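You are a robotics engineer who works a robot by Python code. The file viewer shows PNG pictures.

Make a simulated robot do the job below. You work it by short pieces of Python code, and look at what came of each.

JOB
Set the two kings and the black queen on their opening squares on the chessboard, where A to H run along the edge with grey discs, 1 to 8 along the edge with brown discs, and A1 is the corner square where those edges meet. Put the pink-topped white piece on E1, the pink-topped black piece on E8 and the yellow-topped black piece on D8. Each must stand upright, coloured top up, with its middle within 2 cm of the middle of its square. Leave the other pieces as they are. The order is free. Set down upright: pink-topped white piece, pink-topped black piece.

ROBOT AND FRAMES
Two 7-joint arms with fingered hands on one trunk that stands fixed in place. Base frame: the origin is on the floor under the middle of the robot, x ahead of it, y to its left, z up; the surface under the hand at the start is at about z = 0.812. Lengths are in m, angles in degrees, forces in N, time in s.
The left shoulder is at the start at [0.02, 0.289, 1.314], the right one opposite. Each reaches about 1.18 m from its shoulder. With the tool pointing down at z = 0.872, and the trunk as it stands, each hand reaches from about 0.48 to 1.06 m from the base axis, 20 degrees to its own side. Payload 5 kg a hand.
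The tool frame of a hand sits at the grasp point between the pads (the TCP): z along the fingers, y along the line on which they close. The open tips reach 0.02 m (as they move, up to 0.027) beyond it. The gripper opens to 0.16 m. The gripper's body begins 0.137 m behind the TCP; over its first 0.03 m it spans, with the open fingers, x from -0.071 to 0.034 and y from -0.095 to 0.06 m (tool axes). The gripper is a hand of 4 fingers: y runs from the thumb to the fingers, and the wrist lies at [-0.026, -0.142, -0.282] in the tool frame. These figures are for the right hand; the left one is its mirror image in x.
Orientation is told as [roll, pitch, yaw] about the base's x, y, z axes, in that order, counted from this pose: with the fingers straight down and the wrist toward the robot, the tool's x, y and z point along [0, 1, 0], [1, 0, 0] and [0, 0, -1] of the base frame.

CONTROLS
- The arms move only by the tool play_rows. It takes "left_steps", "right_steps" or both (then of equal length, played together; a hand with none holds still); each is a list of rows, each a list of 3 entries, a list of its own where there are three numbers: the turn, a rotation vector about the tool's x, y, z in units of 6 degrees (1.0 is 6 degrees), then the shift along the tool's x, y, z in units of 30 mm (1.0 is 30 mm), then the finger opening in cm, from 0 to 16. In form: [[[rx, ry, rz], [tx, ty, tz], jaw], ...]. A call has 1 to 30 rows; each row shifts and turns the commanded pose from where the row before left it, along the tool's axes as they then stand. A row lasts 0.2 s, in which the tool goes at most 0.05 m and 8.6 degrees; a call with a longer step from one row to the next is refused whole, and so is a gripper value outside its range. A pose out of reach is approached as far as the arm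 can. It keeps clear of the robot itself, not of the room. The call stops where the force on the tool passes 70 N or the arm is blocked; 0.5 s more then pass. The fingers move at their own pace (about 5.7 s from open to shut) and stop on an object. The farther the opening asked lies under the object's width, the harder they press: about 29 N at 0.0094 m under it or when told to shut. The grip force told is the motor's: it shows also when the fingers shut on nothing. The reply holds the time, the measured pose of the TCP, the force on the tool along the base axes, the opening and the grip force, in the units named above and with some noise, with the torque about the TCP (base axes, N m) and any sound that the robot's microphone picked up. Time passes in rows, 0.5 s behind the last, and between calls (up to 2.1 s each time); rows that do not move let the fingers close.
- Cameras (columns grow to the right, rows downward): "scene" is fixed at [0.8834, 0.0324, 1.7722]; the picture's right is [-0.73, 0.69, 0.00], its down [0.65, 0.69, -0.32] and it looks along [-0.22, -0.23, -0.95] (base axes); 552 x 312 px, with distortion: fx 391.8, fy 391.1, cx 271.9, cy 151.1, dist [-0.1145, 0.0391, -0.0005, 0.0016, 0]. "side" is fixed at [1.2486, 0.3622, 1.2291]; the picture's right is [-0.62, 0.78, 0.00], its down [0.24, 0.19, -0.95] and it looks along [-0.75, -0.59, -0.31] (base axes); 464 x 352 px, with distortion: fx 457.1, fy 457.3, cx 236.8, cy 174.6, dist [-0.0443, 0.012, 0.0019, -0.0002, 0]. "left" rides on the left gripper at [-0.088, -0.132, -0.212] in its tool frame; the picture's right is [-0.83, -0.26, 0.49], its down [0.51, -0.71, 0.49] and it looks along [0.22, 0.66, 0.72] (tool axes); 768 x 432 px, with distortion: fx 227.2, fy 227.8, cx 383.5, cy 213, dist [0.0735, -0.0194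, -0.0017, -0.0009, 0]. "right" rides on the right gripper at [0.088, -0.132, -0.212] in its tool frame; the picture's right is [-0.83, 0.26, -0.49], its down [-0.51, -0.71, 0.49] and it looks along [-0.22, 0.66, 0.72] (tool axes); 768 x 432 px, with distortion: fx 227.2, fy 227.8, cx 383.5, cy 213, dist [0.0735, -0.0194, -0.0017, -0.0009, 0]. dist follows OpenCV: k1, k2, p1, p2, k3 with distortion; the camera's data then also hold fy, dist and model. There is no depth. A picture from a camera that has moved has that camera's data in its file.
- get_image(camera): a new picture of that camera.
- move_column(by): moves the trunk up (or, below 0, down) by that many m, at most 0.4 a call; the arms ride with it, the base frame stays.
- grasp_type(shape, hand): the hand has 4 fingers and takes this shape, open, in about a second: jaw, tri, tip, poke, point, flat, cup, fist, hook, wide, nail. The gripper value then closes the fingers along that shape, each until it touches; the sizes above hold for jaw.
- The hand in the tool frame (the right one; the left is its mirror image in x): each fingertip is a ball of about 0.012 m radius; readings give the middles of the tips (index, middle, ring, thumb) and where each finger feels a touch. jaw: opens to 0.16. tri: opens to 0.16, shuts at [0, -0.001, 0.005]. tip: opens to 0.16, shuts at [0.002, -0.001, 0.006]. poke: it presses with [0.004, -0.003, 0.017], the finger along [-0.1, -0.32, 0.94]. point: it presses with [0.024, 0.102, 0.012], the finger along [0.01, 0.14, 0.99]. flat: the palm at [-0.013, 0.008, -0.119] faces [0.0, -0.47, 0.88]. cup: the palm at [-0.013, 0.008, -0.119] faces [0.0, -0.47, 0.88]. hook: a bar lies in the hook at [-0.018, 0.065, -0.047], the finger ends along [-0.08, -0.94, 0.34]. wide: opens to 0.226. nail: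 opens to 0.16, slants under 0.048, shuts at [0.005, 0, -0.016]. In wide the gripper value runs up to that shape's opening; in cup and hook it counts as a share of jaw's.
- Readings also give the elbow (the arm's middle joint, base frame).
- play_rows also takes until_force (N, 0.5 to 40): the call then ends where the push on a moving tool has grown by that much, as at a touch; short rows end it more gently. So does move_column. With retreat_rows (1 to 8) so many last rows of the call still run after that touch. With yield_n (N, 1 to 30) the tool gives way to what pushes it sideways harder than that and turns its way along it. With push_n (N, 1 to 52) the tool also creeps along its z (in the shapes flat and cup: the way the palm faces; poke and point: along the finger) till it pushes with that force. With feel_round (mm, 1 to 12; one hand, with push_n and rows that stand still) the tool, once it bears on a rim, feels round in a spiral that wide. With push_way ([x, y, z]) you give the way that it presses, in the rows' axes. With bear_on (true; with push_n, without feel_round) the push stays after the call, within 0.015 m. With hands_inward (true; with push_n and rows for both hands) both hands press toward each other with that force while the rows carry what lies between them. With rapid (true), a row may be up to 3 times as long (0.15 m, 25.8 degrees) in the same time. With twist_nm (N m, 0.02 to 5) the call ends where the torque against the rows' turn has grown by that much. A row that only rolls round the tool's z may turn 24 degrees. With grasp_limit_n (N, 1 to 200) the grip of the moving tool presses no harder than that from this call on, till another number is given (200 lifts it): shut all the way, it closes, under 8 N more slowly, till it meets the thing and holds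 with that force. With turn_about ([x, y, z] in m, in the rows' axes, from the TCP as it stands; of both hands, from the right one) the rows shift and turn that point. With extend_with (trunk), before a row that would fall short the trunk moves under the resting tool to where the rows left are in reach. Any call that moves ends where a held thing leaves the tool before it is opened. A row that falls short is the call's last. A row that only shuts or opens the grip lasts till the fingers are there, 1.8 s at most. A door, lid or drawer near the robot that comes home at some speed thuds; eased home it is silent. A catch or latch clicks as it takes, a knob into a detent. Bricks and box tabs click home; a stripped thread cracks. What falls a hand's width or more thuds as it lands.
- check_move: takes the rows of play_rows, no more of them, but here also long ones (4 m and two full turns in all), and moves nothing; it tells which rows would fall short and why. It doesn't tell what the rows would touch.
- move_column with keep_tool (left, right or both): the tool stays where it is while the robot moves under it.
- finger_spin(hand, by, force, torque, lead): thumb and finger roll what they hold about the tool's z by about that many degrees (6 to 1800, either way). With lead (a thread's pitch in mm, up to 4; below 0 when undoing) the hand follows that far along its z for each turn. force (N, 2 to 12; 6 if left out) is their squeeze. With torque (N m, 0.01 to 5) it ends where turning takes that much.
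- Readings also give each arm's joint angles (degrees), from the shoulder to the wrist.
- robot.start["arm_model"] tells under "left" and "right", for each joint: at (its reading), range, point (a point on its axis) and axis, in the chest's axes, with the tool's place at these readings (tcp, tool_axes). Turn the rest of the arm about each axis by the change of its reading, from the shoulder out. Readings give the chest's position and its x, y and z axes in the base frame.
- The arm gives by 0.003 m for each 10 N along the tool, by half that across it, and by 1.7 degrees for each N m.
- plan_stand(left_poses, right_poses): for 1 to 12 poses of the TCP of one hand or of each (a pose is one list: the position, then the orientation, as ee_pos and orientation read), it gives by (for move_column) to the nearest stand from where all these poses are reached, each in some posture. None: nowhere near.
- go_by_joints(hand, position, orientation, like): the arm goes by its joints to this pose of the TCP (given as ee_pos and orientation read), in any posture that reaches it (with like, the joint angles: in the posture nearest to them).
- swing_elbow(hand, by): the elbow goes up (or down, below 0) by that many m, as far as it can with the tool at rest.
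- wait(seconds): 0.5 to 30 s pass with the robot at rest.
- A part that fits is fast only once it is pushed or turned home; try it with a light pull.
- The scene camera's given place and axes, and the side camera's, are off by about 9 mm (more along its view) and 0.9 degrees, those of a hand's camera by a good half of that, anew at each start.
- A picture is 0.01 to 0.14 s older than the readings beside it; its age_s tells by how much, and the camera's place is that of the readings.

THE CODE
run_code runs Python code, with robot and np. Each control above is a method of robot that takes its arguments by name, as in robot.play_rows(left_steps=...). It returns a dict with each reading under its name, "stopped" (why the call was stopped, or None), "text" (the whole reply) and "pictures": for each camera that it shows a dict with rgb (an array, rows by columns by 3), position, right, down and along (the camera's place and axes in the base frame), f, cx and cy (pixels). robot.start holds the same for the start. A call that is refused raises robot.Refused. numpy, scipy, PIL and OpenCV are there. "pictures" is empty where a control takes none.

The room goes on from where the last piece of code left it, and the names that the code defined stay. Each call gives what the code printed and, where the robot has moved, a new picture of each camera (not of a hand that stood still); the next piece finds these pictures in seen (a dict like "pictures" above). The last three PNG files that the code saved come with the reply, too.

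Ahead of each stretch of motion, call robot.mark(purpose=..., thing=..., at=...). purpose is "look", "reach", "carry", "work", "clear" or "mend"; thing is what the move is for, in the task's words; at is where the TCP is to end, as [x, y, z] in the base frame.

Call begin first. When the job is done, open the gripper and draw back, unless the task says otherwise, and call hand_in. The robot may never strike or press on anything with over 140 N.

Request:
begin()

```text
The code runs in /workdir/runs/start0.
clock: 0.0
left_ee_pos: [0.7679, 0.1832, 1.1525]
left_orientation: [0.1, 0.0, 0.0]
left_ft_force: [0.1, 1.0, -0.2]
left_ft_torque: [-0.03, -0.01, 0.0]
left_finger_gap: 0.1597
left_finger_force: 0.0
left_shape: jaw
left_fingertips: [[-0.0114, 0.091, 0.005], [0.0192, 0.0921, 0.0054], [0.0487, 0.093, 0.0002], [0.0, -0.0936, 0.0026]]
left_joint angles: [149.4, -12.0, -1.3, 98.9, 24.5, -13.9, -13.1]
left_elbow: [0.2727, 0.1992, 1.6698]
right_ee_pos: [0.7158, -0.4323, 1.0743]
right_orientation: [0.1, 0.2, 0.0]
right_ft_force: [0.1, 0.5, -0.2]
right_ft_torque: [-0.03, 0.01, 0.03]
right_finger_gap: 0.1598
right_finger_force: 0.0
right_shape: jaw
right_fingertips: [[0.0112, 0.0915, 0.0048], [-0.0186, 0.0916, 0.0055], [-0.0486, 0.0928, -0.0004], [0.0002, -0.0922, 0.0036]]
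right_joint angles: [148.4, 19.5, -6.4, 106.6, -15.2, -3.3, -5.3]
right_elbow: [0.2711, -0.4414, 1.6538]
trunk travel left (down, up): [-0.316, 0.374]
chest position: [0.0115, -0.0014, 1.3132]
chest axes: [[1.0, 0.0, -0.0078], [0.0, 1.0, 0.0019], [0.0078, -0.0019, 1.0]]
at 0 s; pictures: scene, right, left, side
```

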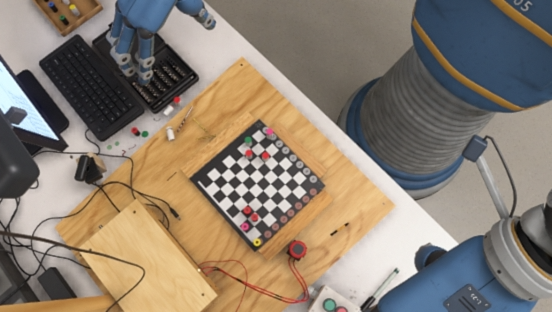

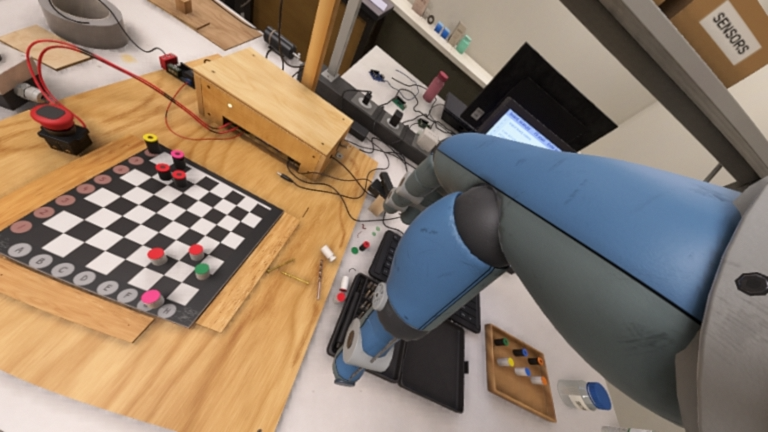

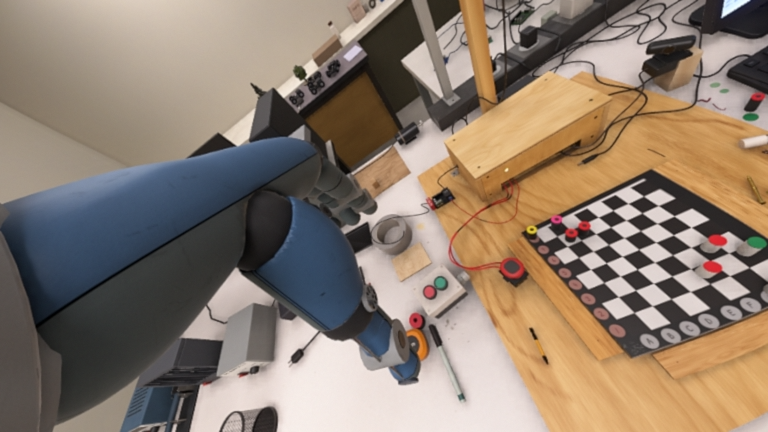

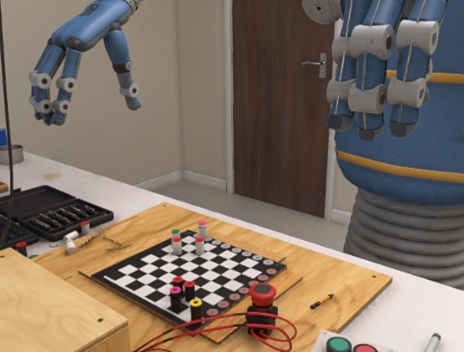

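```python
import cv2
from PIL import Image
print(robot.start.keys())
P=robot.start['pictures']
for k,v in P.items():
    print(k,{a:(b if a!='rgb' else b.shape) for a,b in v.items()})
def crop(p,box,s,name):
    im=Image.fromarray(p['rgb'] if isinstance(p,dict) else p).crop(box)
    im=im.resize((im.width*s,im.height*s),Image.BICUBIC); im.save(name)
crop(P['scene'],(180,110,340,265),7,'a.png')
crop(P['right'],(0,120,310,345),4,'b.png')
crop(P['side'],(80,205,300,345),6,'c.png')
print(robot.start['arm_model'])
```

```text
dict_keys(['stopped', 'text', 'clock', 'left_ee_pos', 'left_orientation', 'left_ft_force', 'left_ft_torque', 'left_finger_gap', 'left_finger_force', 'left_shape', 'left_fingertips', 'left_joint angles', 'left_elbow', 'right_ee_pos', 'right_orientation', 'right_ft_force', 'right_ft_torque', 'right_finger_gap', 'right_finger_force', 'right_shape', 'right_fingertips', 'right_joint angles', 'right_elbow', 'trunk travel left (down, up)', 'chest position', 'chest axes', 'pictures', 'arm_model'])
scene {'position': array([0.8834, 0.0324, 1.7722]), 'right': array([-0.7266,  0.6871,  0.    ]), 'down': array([ 0.6509,  0.6883, -0.3204]), 'along': array([-0.2201, -0.2328, -0.9473]), 'f': 391.8, 'cx': 271.9, 'cy': 151.1, 'fy': 391.1, 'dist': array([-0.1145,  0.0391, -0.0005,  0.0016,  0.    ]), 'model': 'radial', 'age_s': 0.027, 'rgb': (312, 552, 3)}
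right {'position': array([ 0.5842, -0.3449,  1.2891]), 'right': array([ 0.2595, -0.8352,  0.4848]), 'down': array([-0.7104, -0.5052, -0.49  ]), 'along': array([ 0.6542, -0.2172, -0.7245]), 'f': 227.2, 'cx': 383.5, 'cy': 213.0, 'fy': 227.8, 'dist': array([ 0.0735, -0.0194, -0.0017, -0.0009,  0.    ]), 'model': 'radial', 'age_s': 0.041, 'rgb': (432, 768, 3)}
left {'position': array([0.6368, 0.0944, 1.3634]), 'right': array([-0.2581, -0.8344, -0.487 ]), 'down': array([-0.7109,  0.5055, -0.489 ]), 'along': array([ 0.6542,  0.2199, -0.7237]), 'f': 227.2, 'cx': 383.5, 'cy': 213.0, 'fy': 227.8, 'dist': array([ 0.0735, -0.0194, -0.0017, -0.0009,  0.    ]), 'model': 'radial', 'age_s': 0.029, 'rgb': (432, 768, 3)}
side {'position': array([1.2486, 0.3622, 1.2291]), 'right': array([-0.6198,  0.7848,  0.    ]), 'down': array([ 0.2428,  0.1918, -0.9509]), 'along': array([-0.7462, -0.5894, -0.3094]), 'f': 457.1, 'cx': 236.8, 'cy': 174.6, 'fy': 457.3, 'dist': array([-0.0443,  0.012 ,  0.0019, -0.0002,  0.    ]), 'model': 'radial', 'age_s': 0.019, 'rgb': (352, 464, 3)}
{'left': {'at': [149.35, -12.03, -1.28, 98.89, 24.46, -13.89, -13.12], 'range': [[-66.0, 170.0], [-23.0, 147.0], [-147.0, 147.0], [2.0, 144.0], [-164.0, 164.0], [-115.0, 115.0], [-172.0, 172.0]], 'point': [[0.0098, 0.2107, 0.0006], [0.0098, 0.2916, 0.0005], [0.0758, 0.2638, 0.1139], [0.2598, 0.1998, 0.3614], [0.3843, 0.1998, 0.3053], [0.6033, 0.2145, 0.1302], [0.637, 0.2144, 0.0868]], 'axis': [[0.0, -1.0, 0.0019], [-0.8642, 0.001, 0.5031], [-0.492, 0.2068, -0.8457], [0.0856, 0.9782, 0.1894], [-0.78, -0.0525, 0.6236], [0.1788, -0.9736, 0.1417], [-0.6132, 0.0023, 0.7899]], 'slides': [False, False, False, False, False, False, False], 'tcp': [0.7497, 0.1874, -0.1496], 'tool_axes': [[0.0005, 1.0, -0.0026], [0.9999, -0.0004, 0.0144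], [0.0144, -0.0026, -0.9999]]}, 'right': {'at': [148.42, 19.47, -6.43, 106.58, -15.16, -3.29, -5.31], 'range': [[-66.0, 170.0], [-23.0, 147.0], [-147.0, 147.0], [2.0, 144.0], [-164.0, 164.0], [-115.0, 115.0], [-172.0, 172.0]], 'point': [[0.0098, -0.2057, 0.0014], [0.0098, -0.2866, 0.0016], [0.0752, -0.3311, 0.1099], [0.2566, -0.4386, 0.3438], [0.3678, -0.4517, 0.2657], [0.5524, -0.4538, 0.0543], [0.5862, -0.4539, 0.0108]], 'axis': [[0.0, -1.0, 0.0019], [0.8559, -0.001, -0.5171], [0.4875, -0.3318, 0.8076], [0.2671, 0.9373, 0.2238], [0.6575, -0.0075, -0.7534], [-0.0735, -0.9958, -0.0543], [0.6134, -0.0022, -0.7898]], 'slides': [False, False, False, False, False, False, False], 'tcp': [0.699, -0.4281, -0.2256], 'tool_axes': [[0.0005, 1.0, -0.0024], [0.9999, -0.0004, 0.0146], [0.0146, -0.0025, -0.9999]]}}
at 0 s; pictures: a.png, b.png, c.png
```

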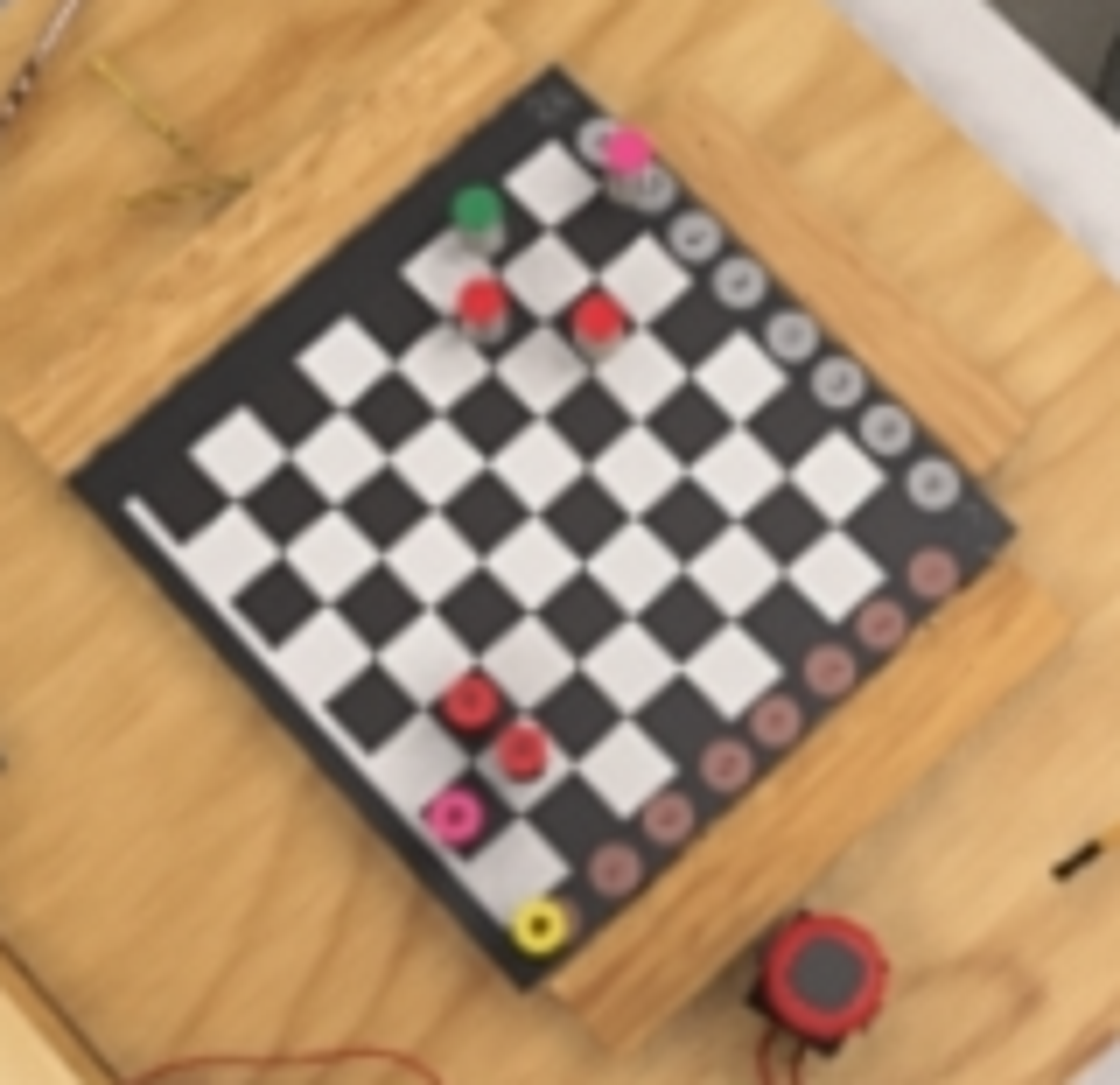

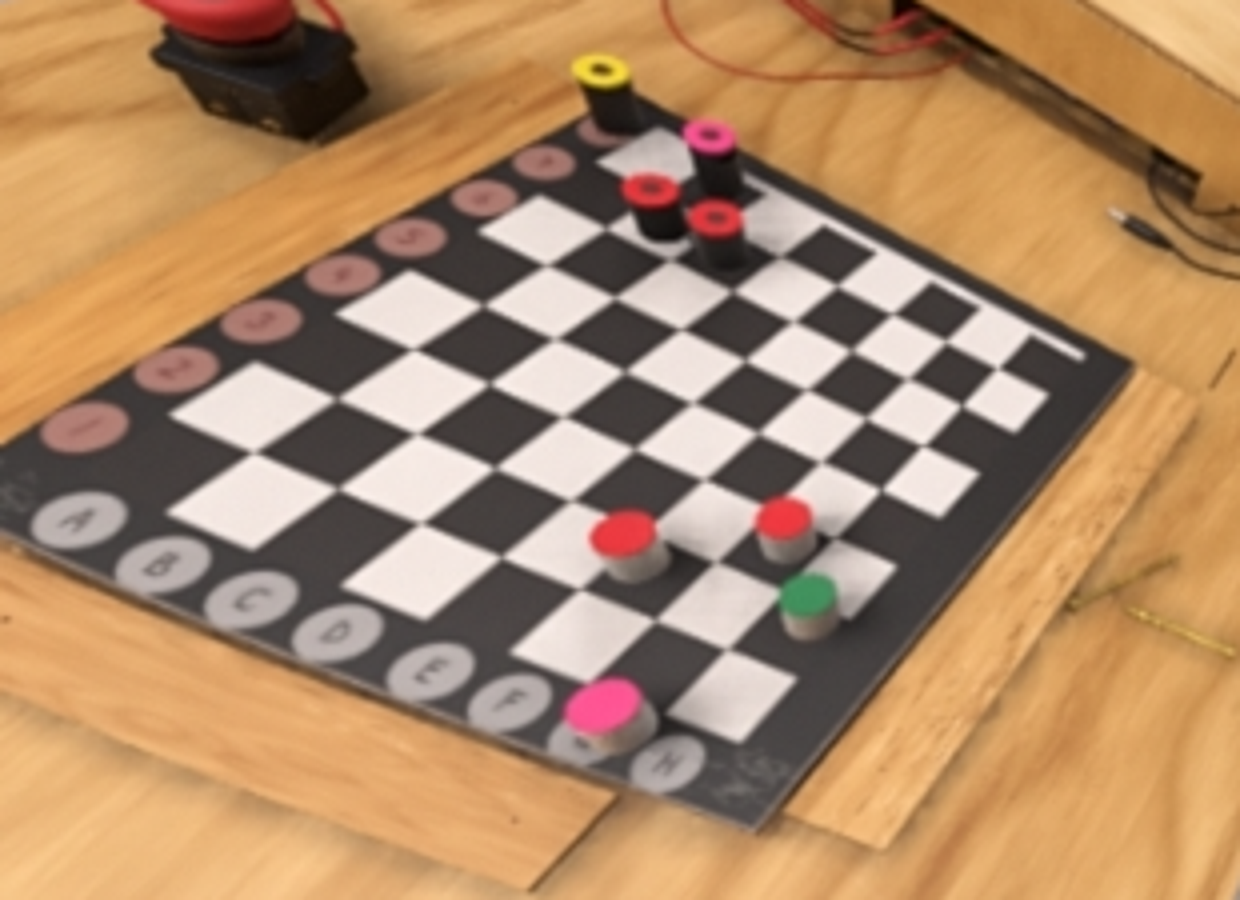

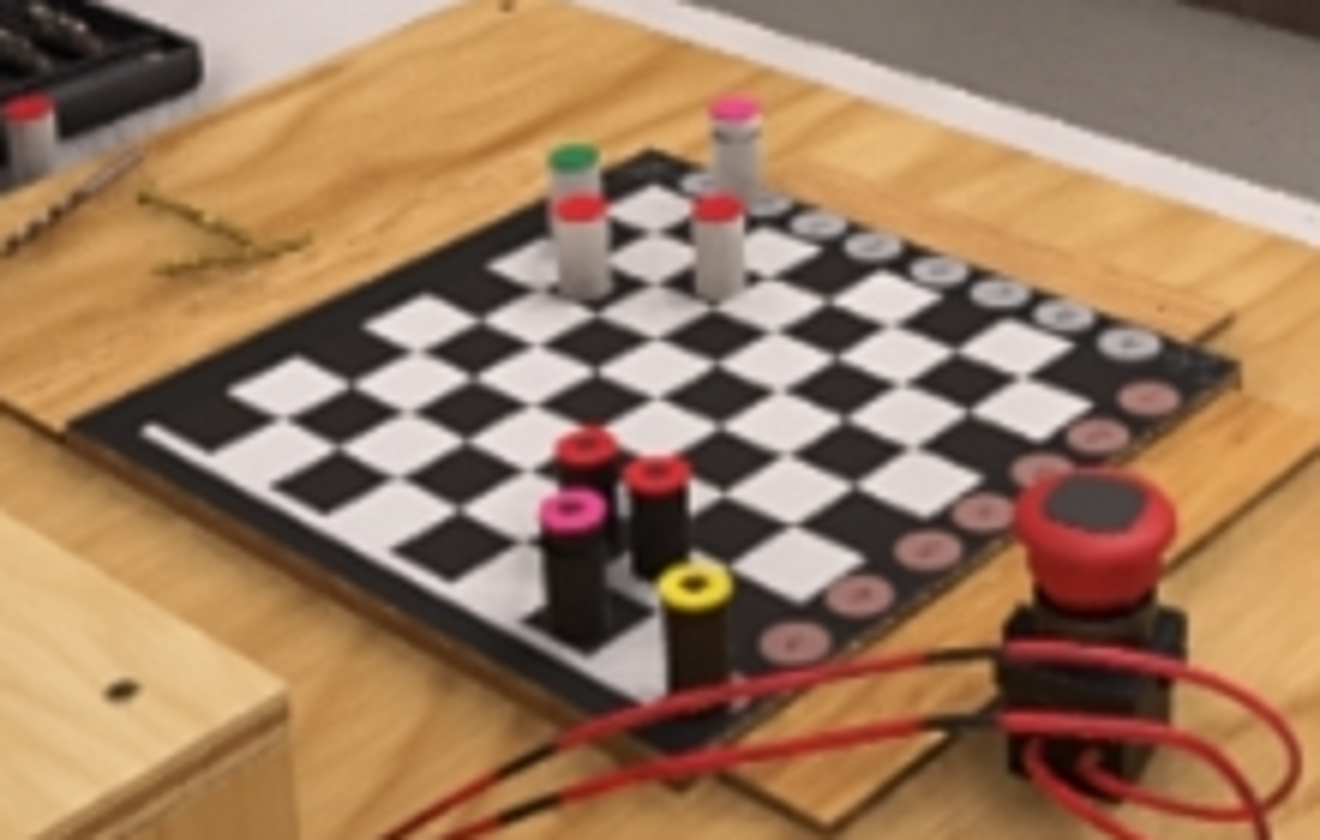

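```python
def grab(cam,n=6):
    ims=[];p=None
    for i in range(n):
        r=robot.get_image(camera=cam); p=r['pictures'][cam]; ims.append(p['rgb'].astype(float))
    p=dict(p); p['rgb']=np.clip(np.mean(ims,0),0,255).round().astype(np.uint8)
    return p,r
C0={}
for c in ['scene','side','left','right']:
    C0[c],r=grab(c)
    print(c,C0[c]['position'],C0[c]['along'])
print(r['text'])
crop(C0['left'],(500,155,768,375),5,'a.png')
crop(C0['scene'],(0,0,552,312),3,'b.png')
crop(C0['side'],(0,0,464,352),3,'c.png')
```

```text
scene [0.8834 0.0324 1.7722] [-0.2201 -0.2328 -0.9473]
side [1.2486 0.3622 1.2291] [-0.7462 -0.5894 -0.3094]
left [0.6368 0.0944 1.3634] [ 0.6542  0.2199 -0.7237]
right [ 0.5842 -0.3449  1.2891] [ 0.6542 -0.2172 -0.7245]
taken
at 0 s; pictures: a.png, b.png, c.png
```

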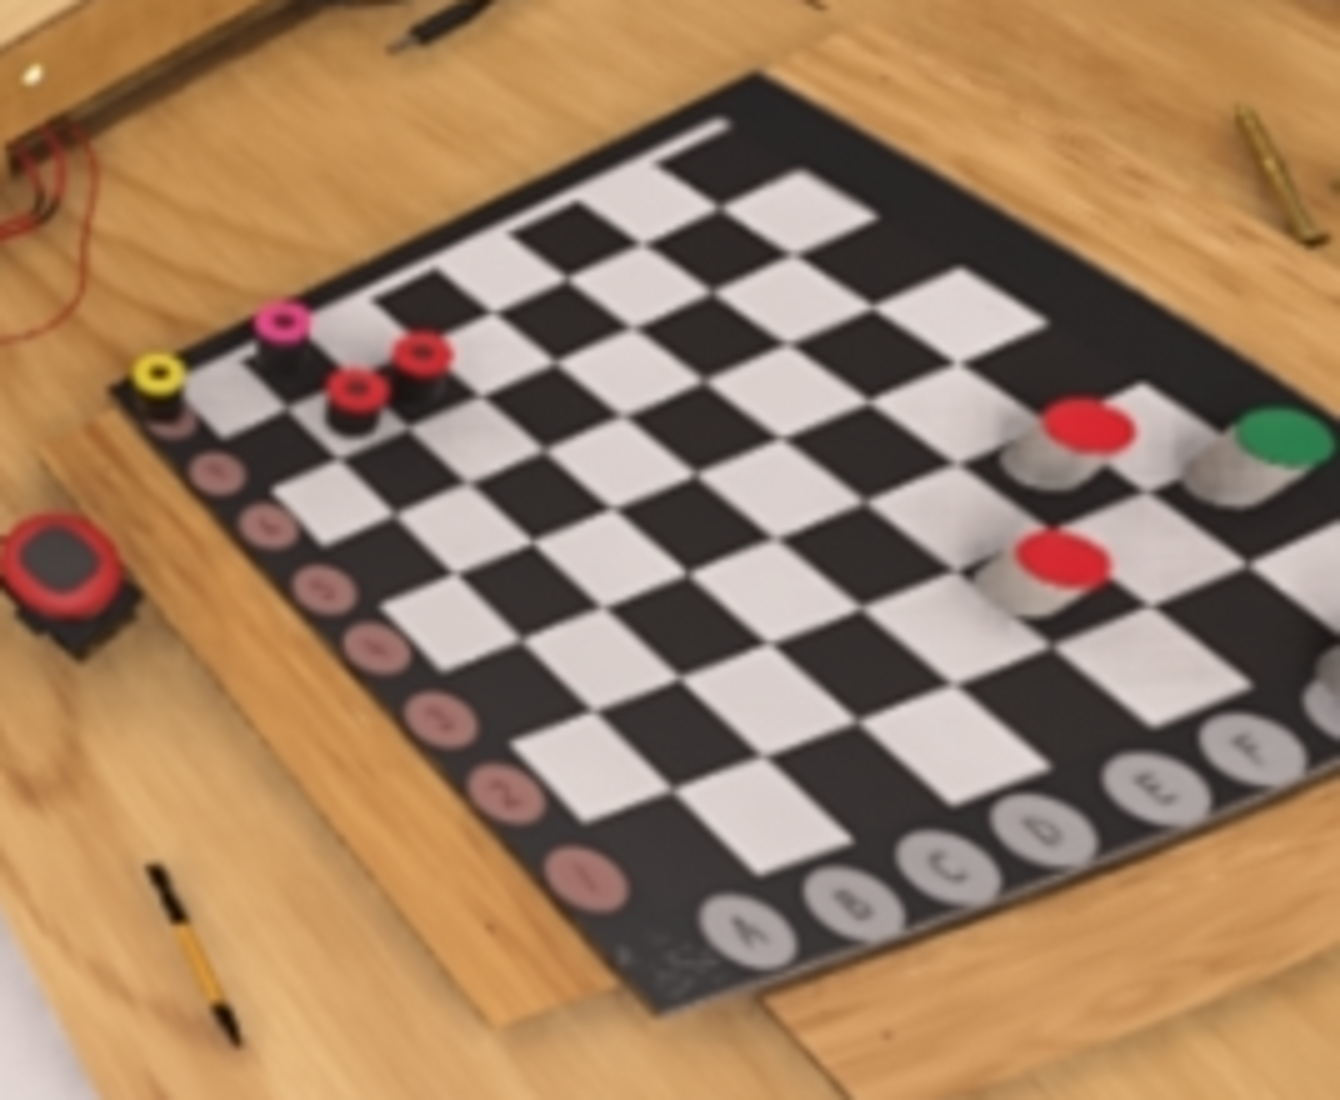

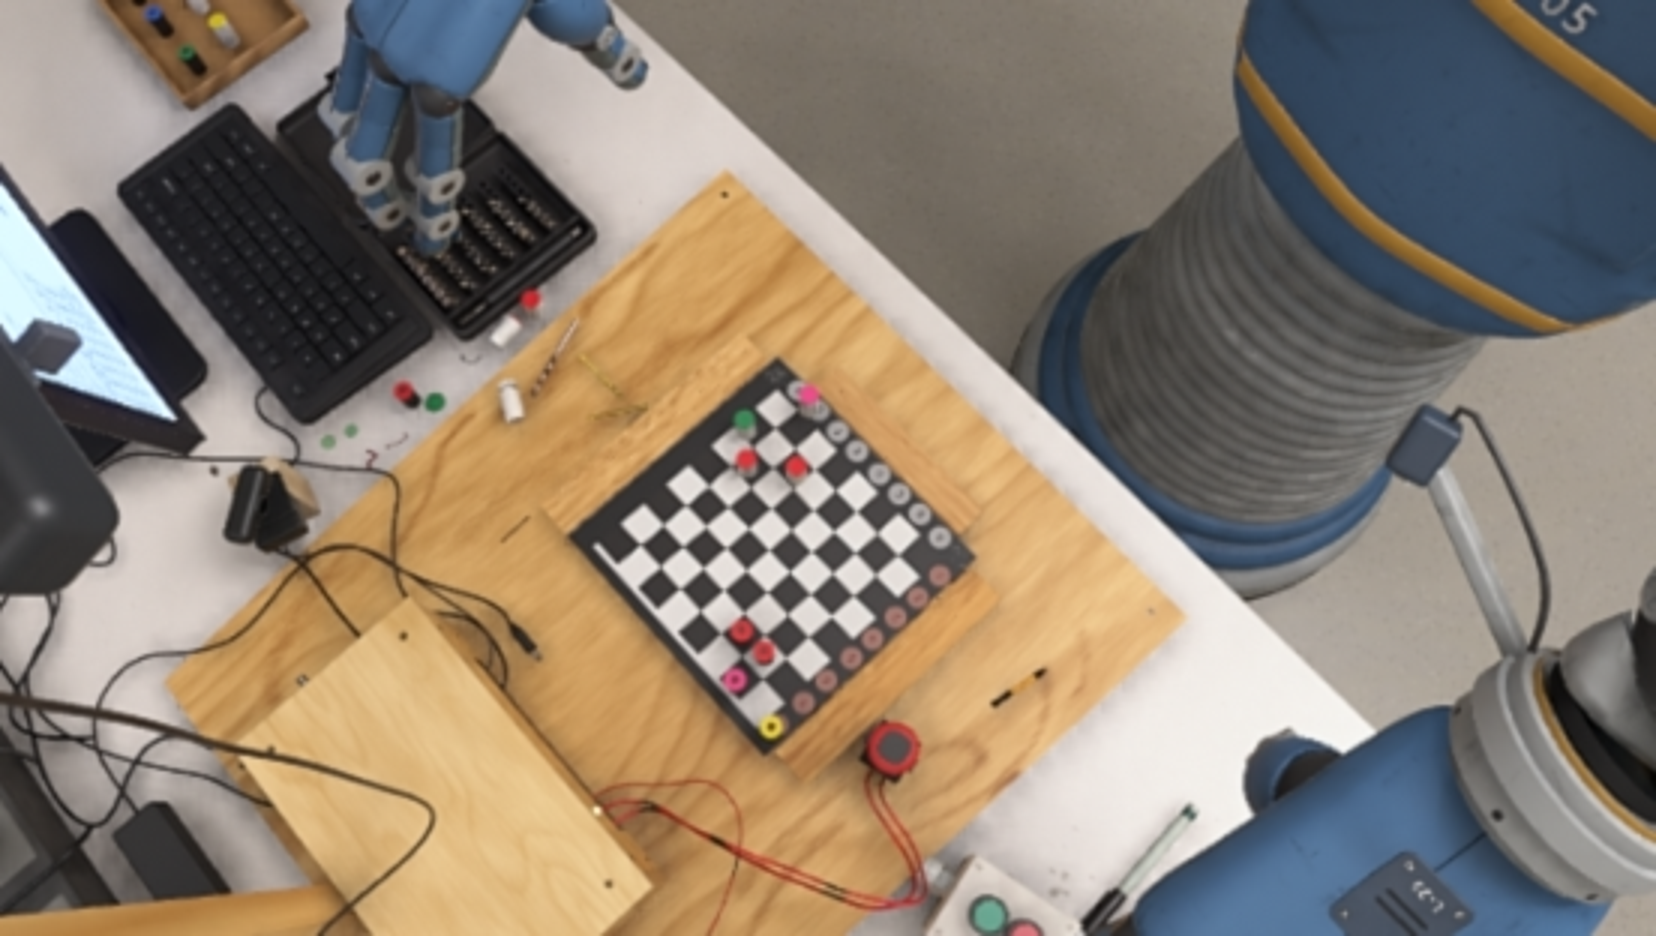

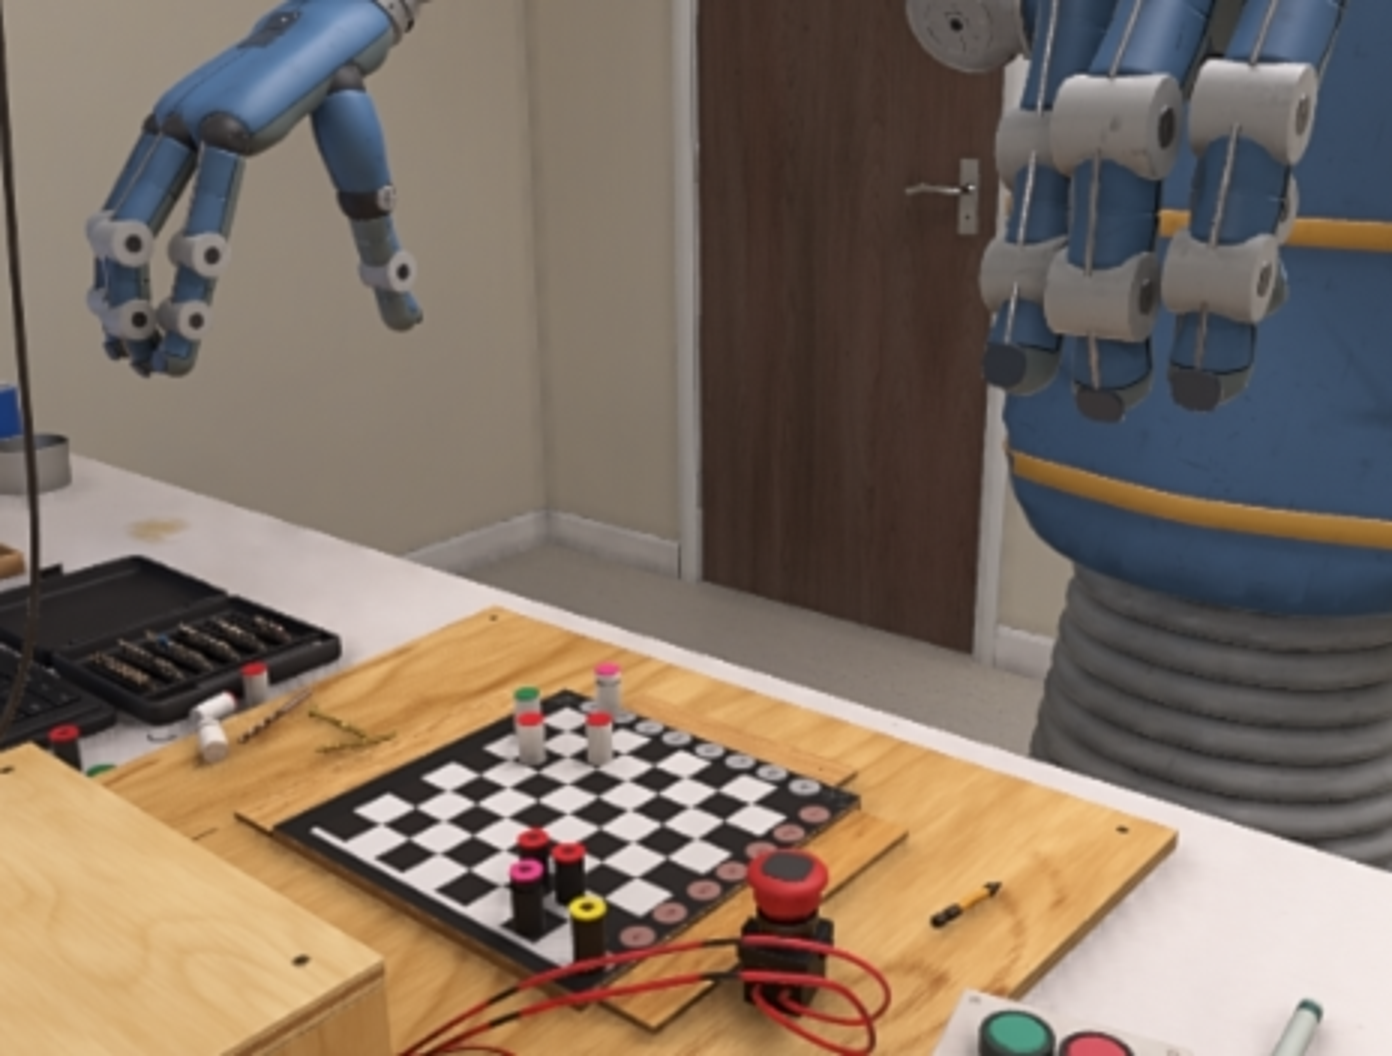

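```python
from scipy.spatial.transform import Rotation as Rot
from scipy.optimize import least_squares
def Kof(p): return np.array([[p['f'],0,p['cx']],[0,p['fy'],p['cy']],[0,0,1.]])
def Rof(p):
    R=np.array([p['right'],p['down'],p['along']]).T
    u,s,vt=np.linalg.svd(R); return u@vt
def und(p,px): return cv2.undistortPointsIter(np.array(px,float).reshape(-1,1,2),Kof(p),np.array(p['dist']),None,None,(3,50,1e-9)).reshape(-1,2)
def dis(p,n):
    n=np.array(n,float).reshape(-1,2)
    return cv2.projectPoints(np.c_[n,np.ones(len(n))],np.zeros(3),np.zeros(3),Kof(p),np.array(p['dist']))[0].reshape(-1,2)
def campose(p,d=None):
    R=Rof(p);t=np.array(p['position'],float)
    if d is not None:
        t=t+R@d[:3]; R=R@Rot.from_rotvec(d[3:6]).as_matrix()
    return R,t
def proj(p,X,d=None):
    R,t=campose(p,d); Y=(np.array(X,float).reshape(-1,3)-t)@R
    return dis(p,Y[:,:2]/Y[:,2:])
def back(p,px,z,d=None):
    R,t=campose(p,d); n=und(p,px); v=np.c_[n,np.ones(len(n))]@R.T
    return t+v*((z-t[2])/v[:,2:])
def unc(pts,off,s): return (np.array(pts,float)+.5)/s-.5+np.array(off)
uv0=np.array([[1,1],[7,1],[7,7],[1,5]],float)
seeds={'scene':unc([(836,524),(549,228),(236,499),(627,717)],(180,110),7),
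'right':unc([(255,452),(727,649),(1000,367),(547,266)],(0,120),4),
'side':unc([(1024,377),(655,231),(287,417),(792,524)],(80,205),6),
'left':unc([(675,791),(1250,566),(720,208),(397,517)],(500,155),5)}
UV=np.array([(i,j) for i in range(1,8) for j in range(1,8)],float)
def refine(p,px,win=9):
    S=4
    g=cv2.cvtColor(p['rgb'],cv2.COLOR_RGB2GRAY).astype(np.float32)
    G=cv2.resize(g,None,fx=S,fy=S,interpolation=cv2.INTER_CUBIC)
    h,w=g.shape
    ins=(px[:,0]>5)&(px[:,0]<w-6)&(px[:,1]>5)&(px[:,1]<h-6)
    out=px.copy()
    q=((px[ins]+.5)*S-.5).astype(np.float32).reshape(-1,1,2)
    q=cv2.cornerSubPix(G,q,(win,win),(-1,-1),(3,60,1e-3)).reshape(-1,2)
    out[ins]=(q+.5)/S-.5
    return out,ins
def corners(p,px,tol=1.5,thr=0.35,win=9):
    q,ins=refine(p,px,win)
    ok=ins&(np.linalg.norm(q-px,axis=1)<tol)&(np.linalg.norm(q-px,axis=1)>1e-3)
    H,m=cv2.findHomography(UV[ok],und(p,q[ok])*p['f'],cv2.RANSAC,thr)
    idx=np.where(ok)[0][m.ravel()>0]
    return UV[idx],q[idx]
OBS=[]
for c,s in seeds.items():
    p=C0[c]
    H,_=cv2.findHomography(uv0,und(p,s))
    px=dis(p,cv2.perspectiveTransform(UV[None],H)[0])
    uv,q=corners(p,px); OBS.append((c,p,uv,q)); print(c,len(uv))
cams=['scene','side','left','right']
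def bpt(b,uv,h=0):
    uv=np.array(uv,float).reshape(-1,2)
    x,y,z,a,s,s2=b
    ev=np.array([np.cos(a),np.sin(a),0]); eu=np.array([np.sin(a),-np.cos(a),0])
    return np.array([x,y,z+h])+(uv[:,:1]-4)*s*eu+(uv[:,1:]-4)*s2*ev
def fit():
    def res(x):
        b=x[:6]; r=[]
        for c,p,uv,q in OBS:
            i=cams.index(c); r.append((proj(p,bpt(b,uv),x[6+6*i:12+6*i])-q).ravel()/0.25)
        for i,c in enumerate(cams):
            k=1 if i<2 else .55
            d=x[6+6*i:12+6*i]; r.append(d/(k*np.array([.005,.005,.008,.009,.009,.009])))
        return np.concatenate(r)
    s=least_squares(res,np.r_[.75,-.1,.82,0,.025,.025,np.zeros(24)],x_scale=.01)
    cov=np.linalg.inv(s.jac.T@s.jac)
    print('b',s.x[:6].round(4),'sd',np.sqrt(np.diag(cov))[:6].round(4),'rms',np.sqrt(np.mean(s.fun[:-24]**2))*.25)
    D={c:s.x[6+6*i:12+6*i] for i,c in enumerate(cams)}
    for c in cams: print(c,(D[c][:3]*1000).round(1),np.degrees(D[c][3:]).round(2))
    return s.x[:6],D
B,D=fit()
```

```text
scene 48
right 44
side 40
left 45
b [ 0.7464 -0.1457  0.8266 -0.0049  0.0253  0.0253] sd [0.0024 0.002  0.0039 0.0028 0.0002 0.0002] rms 0.10182543549909896
scene [ 3.7  0.7 -8.4] [-0.62  0.73 -0.47]
side [ 0.2 -2.1  1.5] [ 0.17 -0.27  0.09]
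left [1.4 1.1 1.7] [0.32 0.06 0.29]
right [ 1.  -1.   2.3] [ 0.18  0.05 -0.04]
at 0 s; pictures: none, as the robot has not moved
```

```python
tops={
'WK':{'scene':(628,151),'right':(604,706),'side':(735,108)},
'BK':{'scene':(455,816),'right':(710,135),'side':(573,509),'left':(283,321)},
'BQ':{'scene':(539,926),'right':(602,70),'side':(695,583),'left':(159,373)},
'G':{'scene':(477,209),'right':(808,594),'side':(574,156),'left':(1284,436)},
'R1':{'scene':(481,301),'right':(784,517),'side':(581,207),'left':(1088,425)},
'R2':{'scene':(597,319),'right':(623,533),'side':(717,207),'left':(1063,558)},
'b1':{'scene':(470,701),'right':(717,217),'side':(586,444),'left':(423,353)},
'b2':{'scene':(522,751),'right':(651,188),'side':(658,472),'left':(357,389)}}
cr={'scene':((180,110),7),'right':((0,120),4),'side':((80,205),6),'left':((500,155),5)}
def tri(obs):
    f=lambda X:np.concatenate([(proj(p,X,d)-px).ravel() for p,d,px in obs])
    s=least_squares(f,[.75,-.1,.86]); return s.x,np.abs(s.fun).max()
def touv(X):
    x,y,z,a,s,s2=B
    ev=np.array([np.cos(a),np.sin(a)]); eu=np.array([np.sin(a),-np.cos(a)]); d=np.array(X)[:2]-[x,y]
    return np.array([d@eu/s+4,d@ev/s2+4])
T={}
for k,v in tops.items():
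    X,e=tri([(C0[c],D[c],unc([q],*cr[c])) for c,q in v.items()]); T[k]=X
    print(k,X.round(4),'h',round(X[2]-B[2],4),'uv',touv(X).round(2),round(e,2))
for n,uv in dict(E1=(4.5,.5),E8=(4.5,7.5),D8=(3.5,7.5)).items(): print(n,bpt(B,uv).round(4))
# diameters from side picture
for k,w in dict(WK=51,BK=65,BQ=71,R1=53,b2=64).items():
    R,t=campose(C0['side'],D['side']); print(k,w/6/457*((T[k]-t)@R[:,2]))
# button, box corners
print('button',tri([(C0['scene'],D['scene'],unc([(828,973)],*cr['scene'])),(C0['side'],D['side'],unc([(1094,502)],*cr['side'])),(C0['left'],D['left'],unc([(58,560)],*cr['left']))]))
print('box',tri([(C0['scene'],D['scene'],unc([(652,885)],(0,0),3)),(C0['side'],D['side'],unc([(384,962)],(0,0),3))]))
print('box',tri([(C0['scene'],D['scene'],unc([(408,597)],(0,0),3)),(C0['side'],D['side'],unc([(30,745)],(0,0),3))]))
print('ply corner',tri([(C0['scene'],D['scene'],unc([(1185,617)],(0,0),3)),(C0['side'],D['side'],unc([(1177,830)],(0,0),3))]))
crop(C0['side'],(165,212,225,262),20,'a.png')
crop(C0['side'],(160,268,220,330),18,'b.png')
crop(C0['left'],(300,0,768,260),3,'c.png')
```

```text
WK [ 0.6366 -0.2151  0.861 ] h 0.0345 uv [ 6.77 -0.33] 0.17
BK [ 0.841  -0.0812  0.8607] h 0.0342 uv [1.43 7.72] 0.22
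BQ [ 0.8447 -0.0359  0.8599] h 0.0333 uv [-0.37  7.86] 0.27
G [ 0.6905 -0.2362  0.8572] h 0.0307 uv [7.6  1.81] 0.27
R1 [ 0.7122 -0.2104  0.8551] h 0.0285 uv [6.57 2.66] 0.12
R2 [ 0.6859 -0.177   0.8551] h 0.0285 uv [5.25 1.62] 0.32
b1 [ 0.8105 -0.1075  0.8552] h 0.0286 uv [2.48 6.52] 0.26
b2 [ 0.8088 -0.0833  0.855 ] h 0.0284 uv [1.52 6.45] 0.4
E1 [[ 0.6577 -0.1579  0.8266]]
E8 [[ 0.835  -0.1587  0.8266]]
D8 [[ 0.8351 -0.1335  0.8266]]
WK 0.016914484345399477
BK 0.01606939005811025
BQ 0.01679142816471484
R1 0.01647081676834064
b2 0.016452355573757457
button (array([0.78862886, 0.04033776, 0.88391835]), np.float64(0.3409631542007219))
box (array([ 0.9831745 , -0.00632445,  0.91942325]), np.float64(0.22253847267975857))
box (array([ 0.98246344, -0.28401265,  0.92101258]), np.float64(0.25477819071468844))
ply corner (array([0.52926591, 0.1344961 , 0.81667005]), np.float64(0.6137653890495471))
at 0 s; pictures: a.png, b.png, c.png
```

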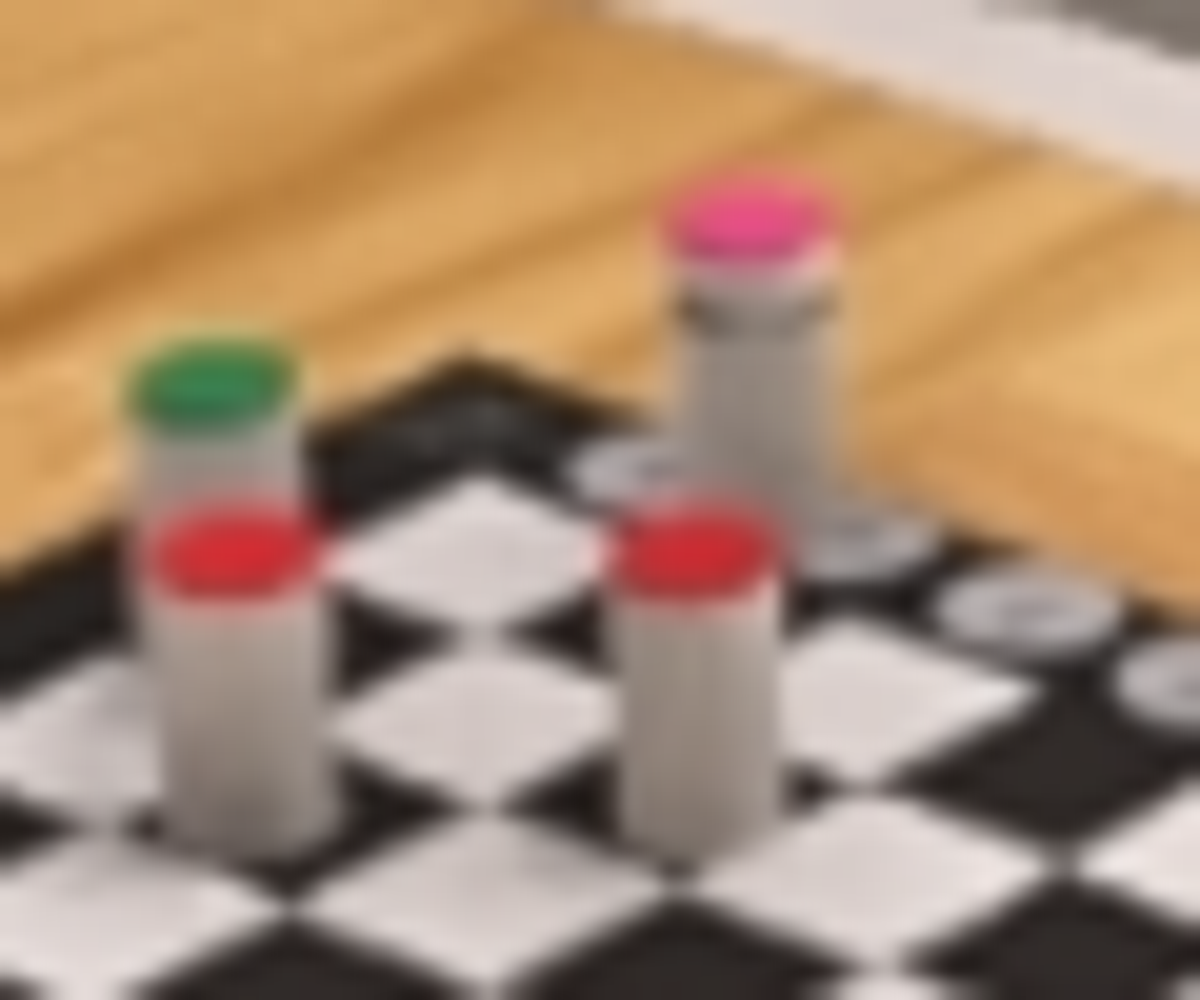

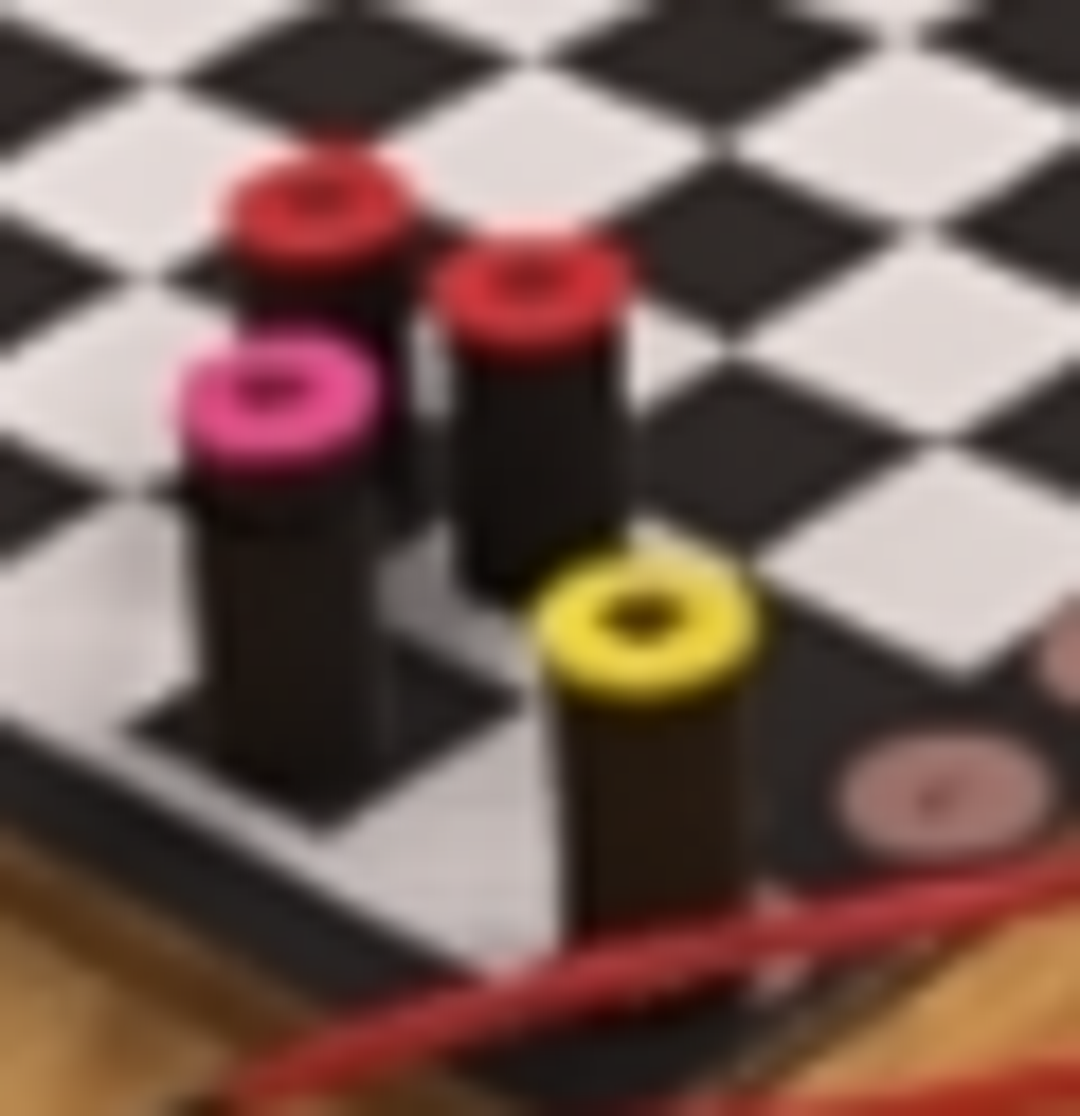

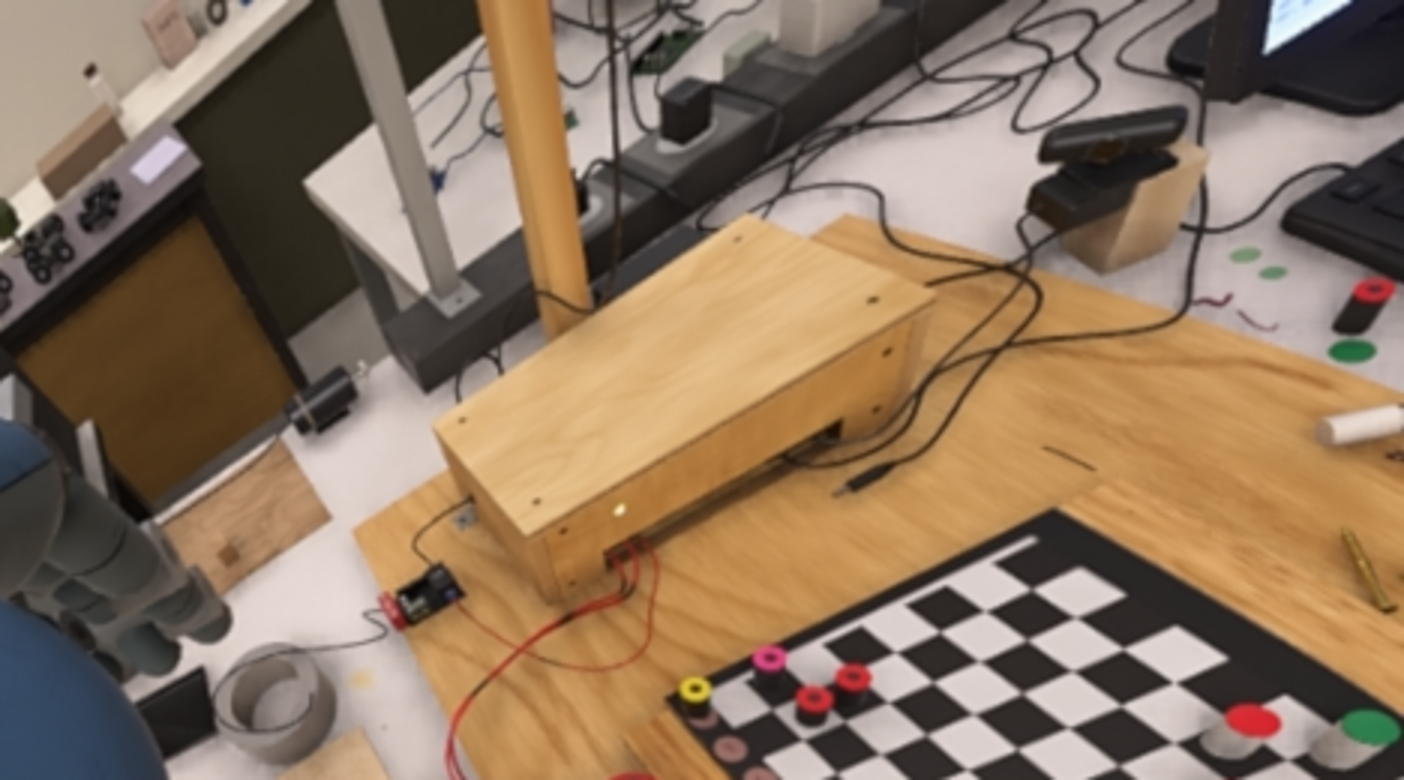

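```python
from scipy.interpolate import CubicSpline, PchipInterpolator
from scipy.spatial.transform import Slerp
R0=np.array([[0,1,0],[1,0,0],[0,0,-1.]]).T
def Rori(o): return Rot.from_euler('xyz',o,degrees=True).as_matrix()@R0
last=robot.start
def cur(h): return np.array(last[h+'_ee_pos'],float),Rori(last[h+'_orientation'])
def rows_from(p,R,poses):
    rows=[]
    for q,Q,j in poses:
        t=R.T@(np.array(q)-p)/.03; r=np.degrees(Rot.from_matrix(R.T@Q).as_rotvec())/6
        rows.append([[float(a) for a in r],[float(a) for a in t],float(j)]); p=np.array(q);R=Q
    return rows
def bez(pts,s):
    pts=[np.array(a,float) for a in pts]
    while len(pts)>1: pts=[a*(1-s)+b*s for a,b in zip(pts,pts[1:])]
    return pts[0]
def ease(s): return s*s*(3-2*s)
def path(h,ctrl,ori,jaw,n,rot=(0,1)):
    p,R=cur(h); sl=Slerp([0,1],Rot.from_matrix([R,Rori(ori)]))
    poses=[]
    for i in range(1,n+1):
        s=i/n; k=np.clip((s-rot[0])/(rot[1]-rot[0]),0,1)
        poses.append((bez([p]+list(ctrl),ease(s)),sl(ease(k)).as_matrix(),jaw))
    return rows_from(p,R,poses),poses
def show(r,h):
    print('stopped',r['stopped'],'clock',r['clock'])
    for k in r:
        if k.startswith(h): print(' ',k,r[k])
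robot.mark(purpose='reach',thing='pink-topped white piece',at=[0.637,-0.215,0.856])
last=robot.grasp_type(shape='tip',hand='right'); print(last['text'])
rows,poses=path('right',[[0.66,-0.27,1.02],[0.638,-0.216,0.96],[0.638,-0.216,0.897]],[0,0,35],4.0,22)
print(robot.check_move(right_steps=rows)['text'])
print(robot.plan_stand(right_poses=[[0.638,-0.216,0.855,0,0,35],[0.658,-0.158,0.855,0,0,35],[0.845,-0.036,0.855,0,0,15],[0.835,-0.134,0.855,0,0,30]],left_poses=[[0.841,-0.081,0.855,0,0,-60],[0.835,-0.159,0.855,0,0,-5]])['text'])
```

```text
clock: 0.9
left_ee_pos: [0.7663, 0.1836, 1.1514]
left_orientation: [0.1, 0.0, 0.0]
left_ft_force: [-0.2, -0.6, 0.0]
left_ft_torque: [0.01, -0.01, -0.04]
left_finger_gap: 0.1597
left_finger_force: 0.1
left_shape: jaw
left_fingertips: [[-0.0114, 0.091, 0.005], [0.0192, 0.0921, 0.0054], [0.0487, 0.093, 0.0002], [0.0, -0.0936, 0.0026]]
left_joint angles: [149.4, -12.1, -1.3, 98.9, 24.4, -14.0, -13.1]
left_elbow: [0.276, 0.1961, 1.67]
right_ee_pos: [0.7155, -0.4321, 1.0746]
right_orientation: [0.1, 0.2, -0.1]
right_ft_force: [0.5, 0.5, 0.5]
right_ft_torque: [-0.02, -0.01, -0.03]
right_finger_gap: 0.152
right_finger_force: 0.1
right_shape: tip
right_fingertips: [[0.0012, 0.0917, 0.0045], [-0.0165, -0.005, -0.0675], [-0.0455, -0.0107, -0.0837], [0.0002, -0.0922, 0.0036]]
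right_joint angles: [148.4, 19.4, -6.4, 106.5, -15.1, -3.4, -5.2]
right_elbow: [0.27, -0.4415, 1.6556]
trunk travel left (down, up): [-0.316, 0.374]
chest position: [0.0096, -0.0026, 1.3135]
chest axes: [[1.0, 0.0, -0.0076], [0.0, 1.0, 0.0019], [0.0076, -0.0019, 1.0]]
every row is in reach
right fingertips at the last pose, as now bent (base frame): [[0.712, -0.163, 0.894], [0.641, -0.232, 0.966], [0.654, -0.258, 0.984], [0.561, -0.269, 0.895]]
by: -0.2
at 1 s; pictures: scene, right, side
```

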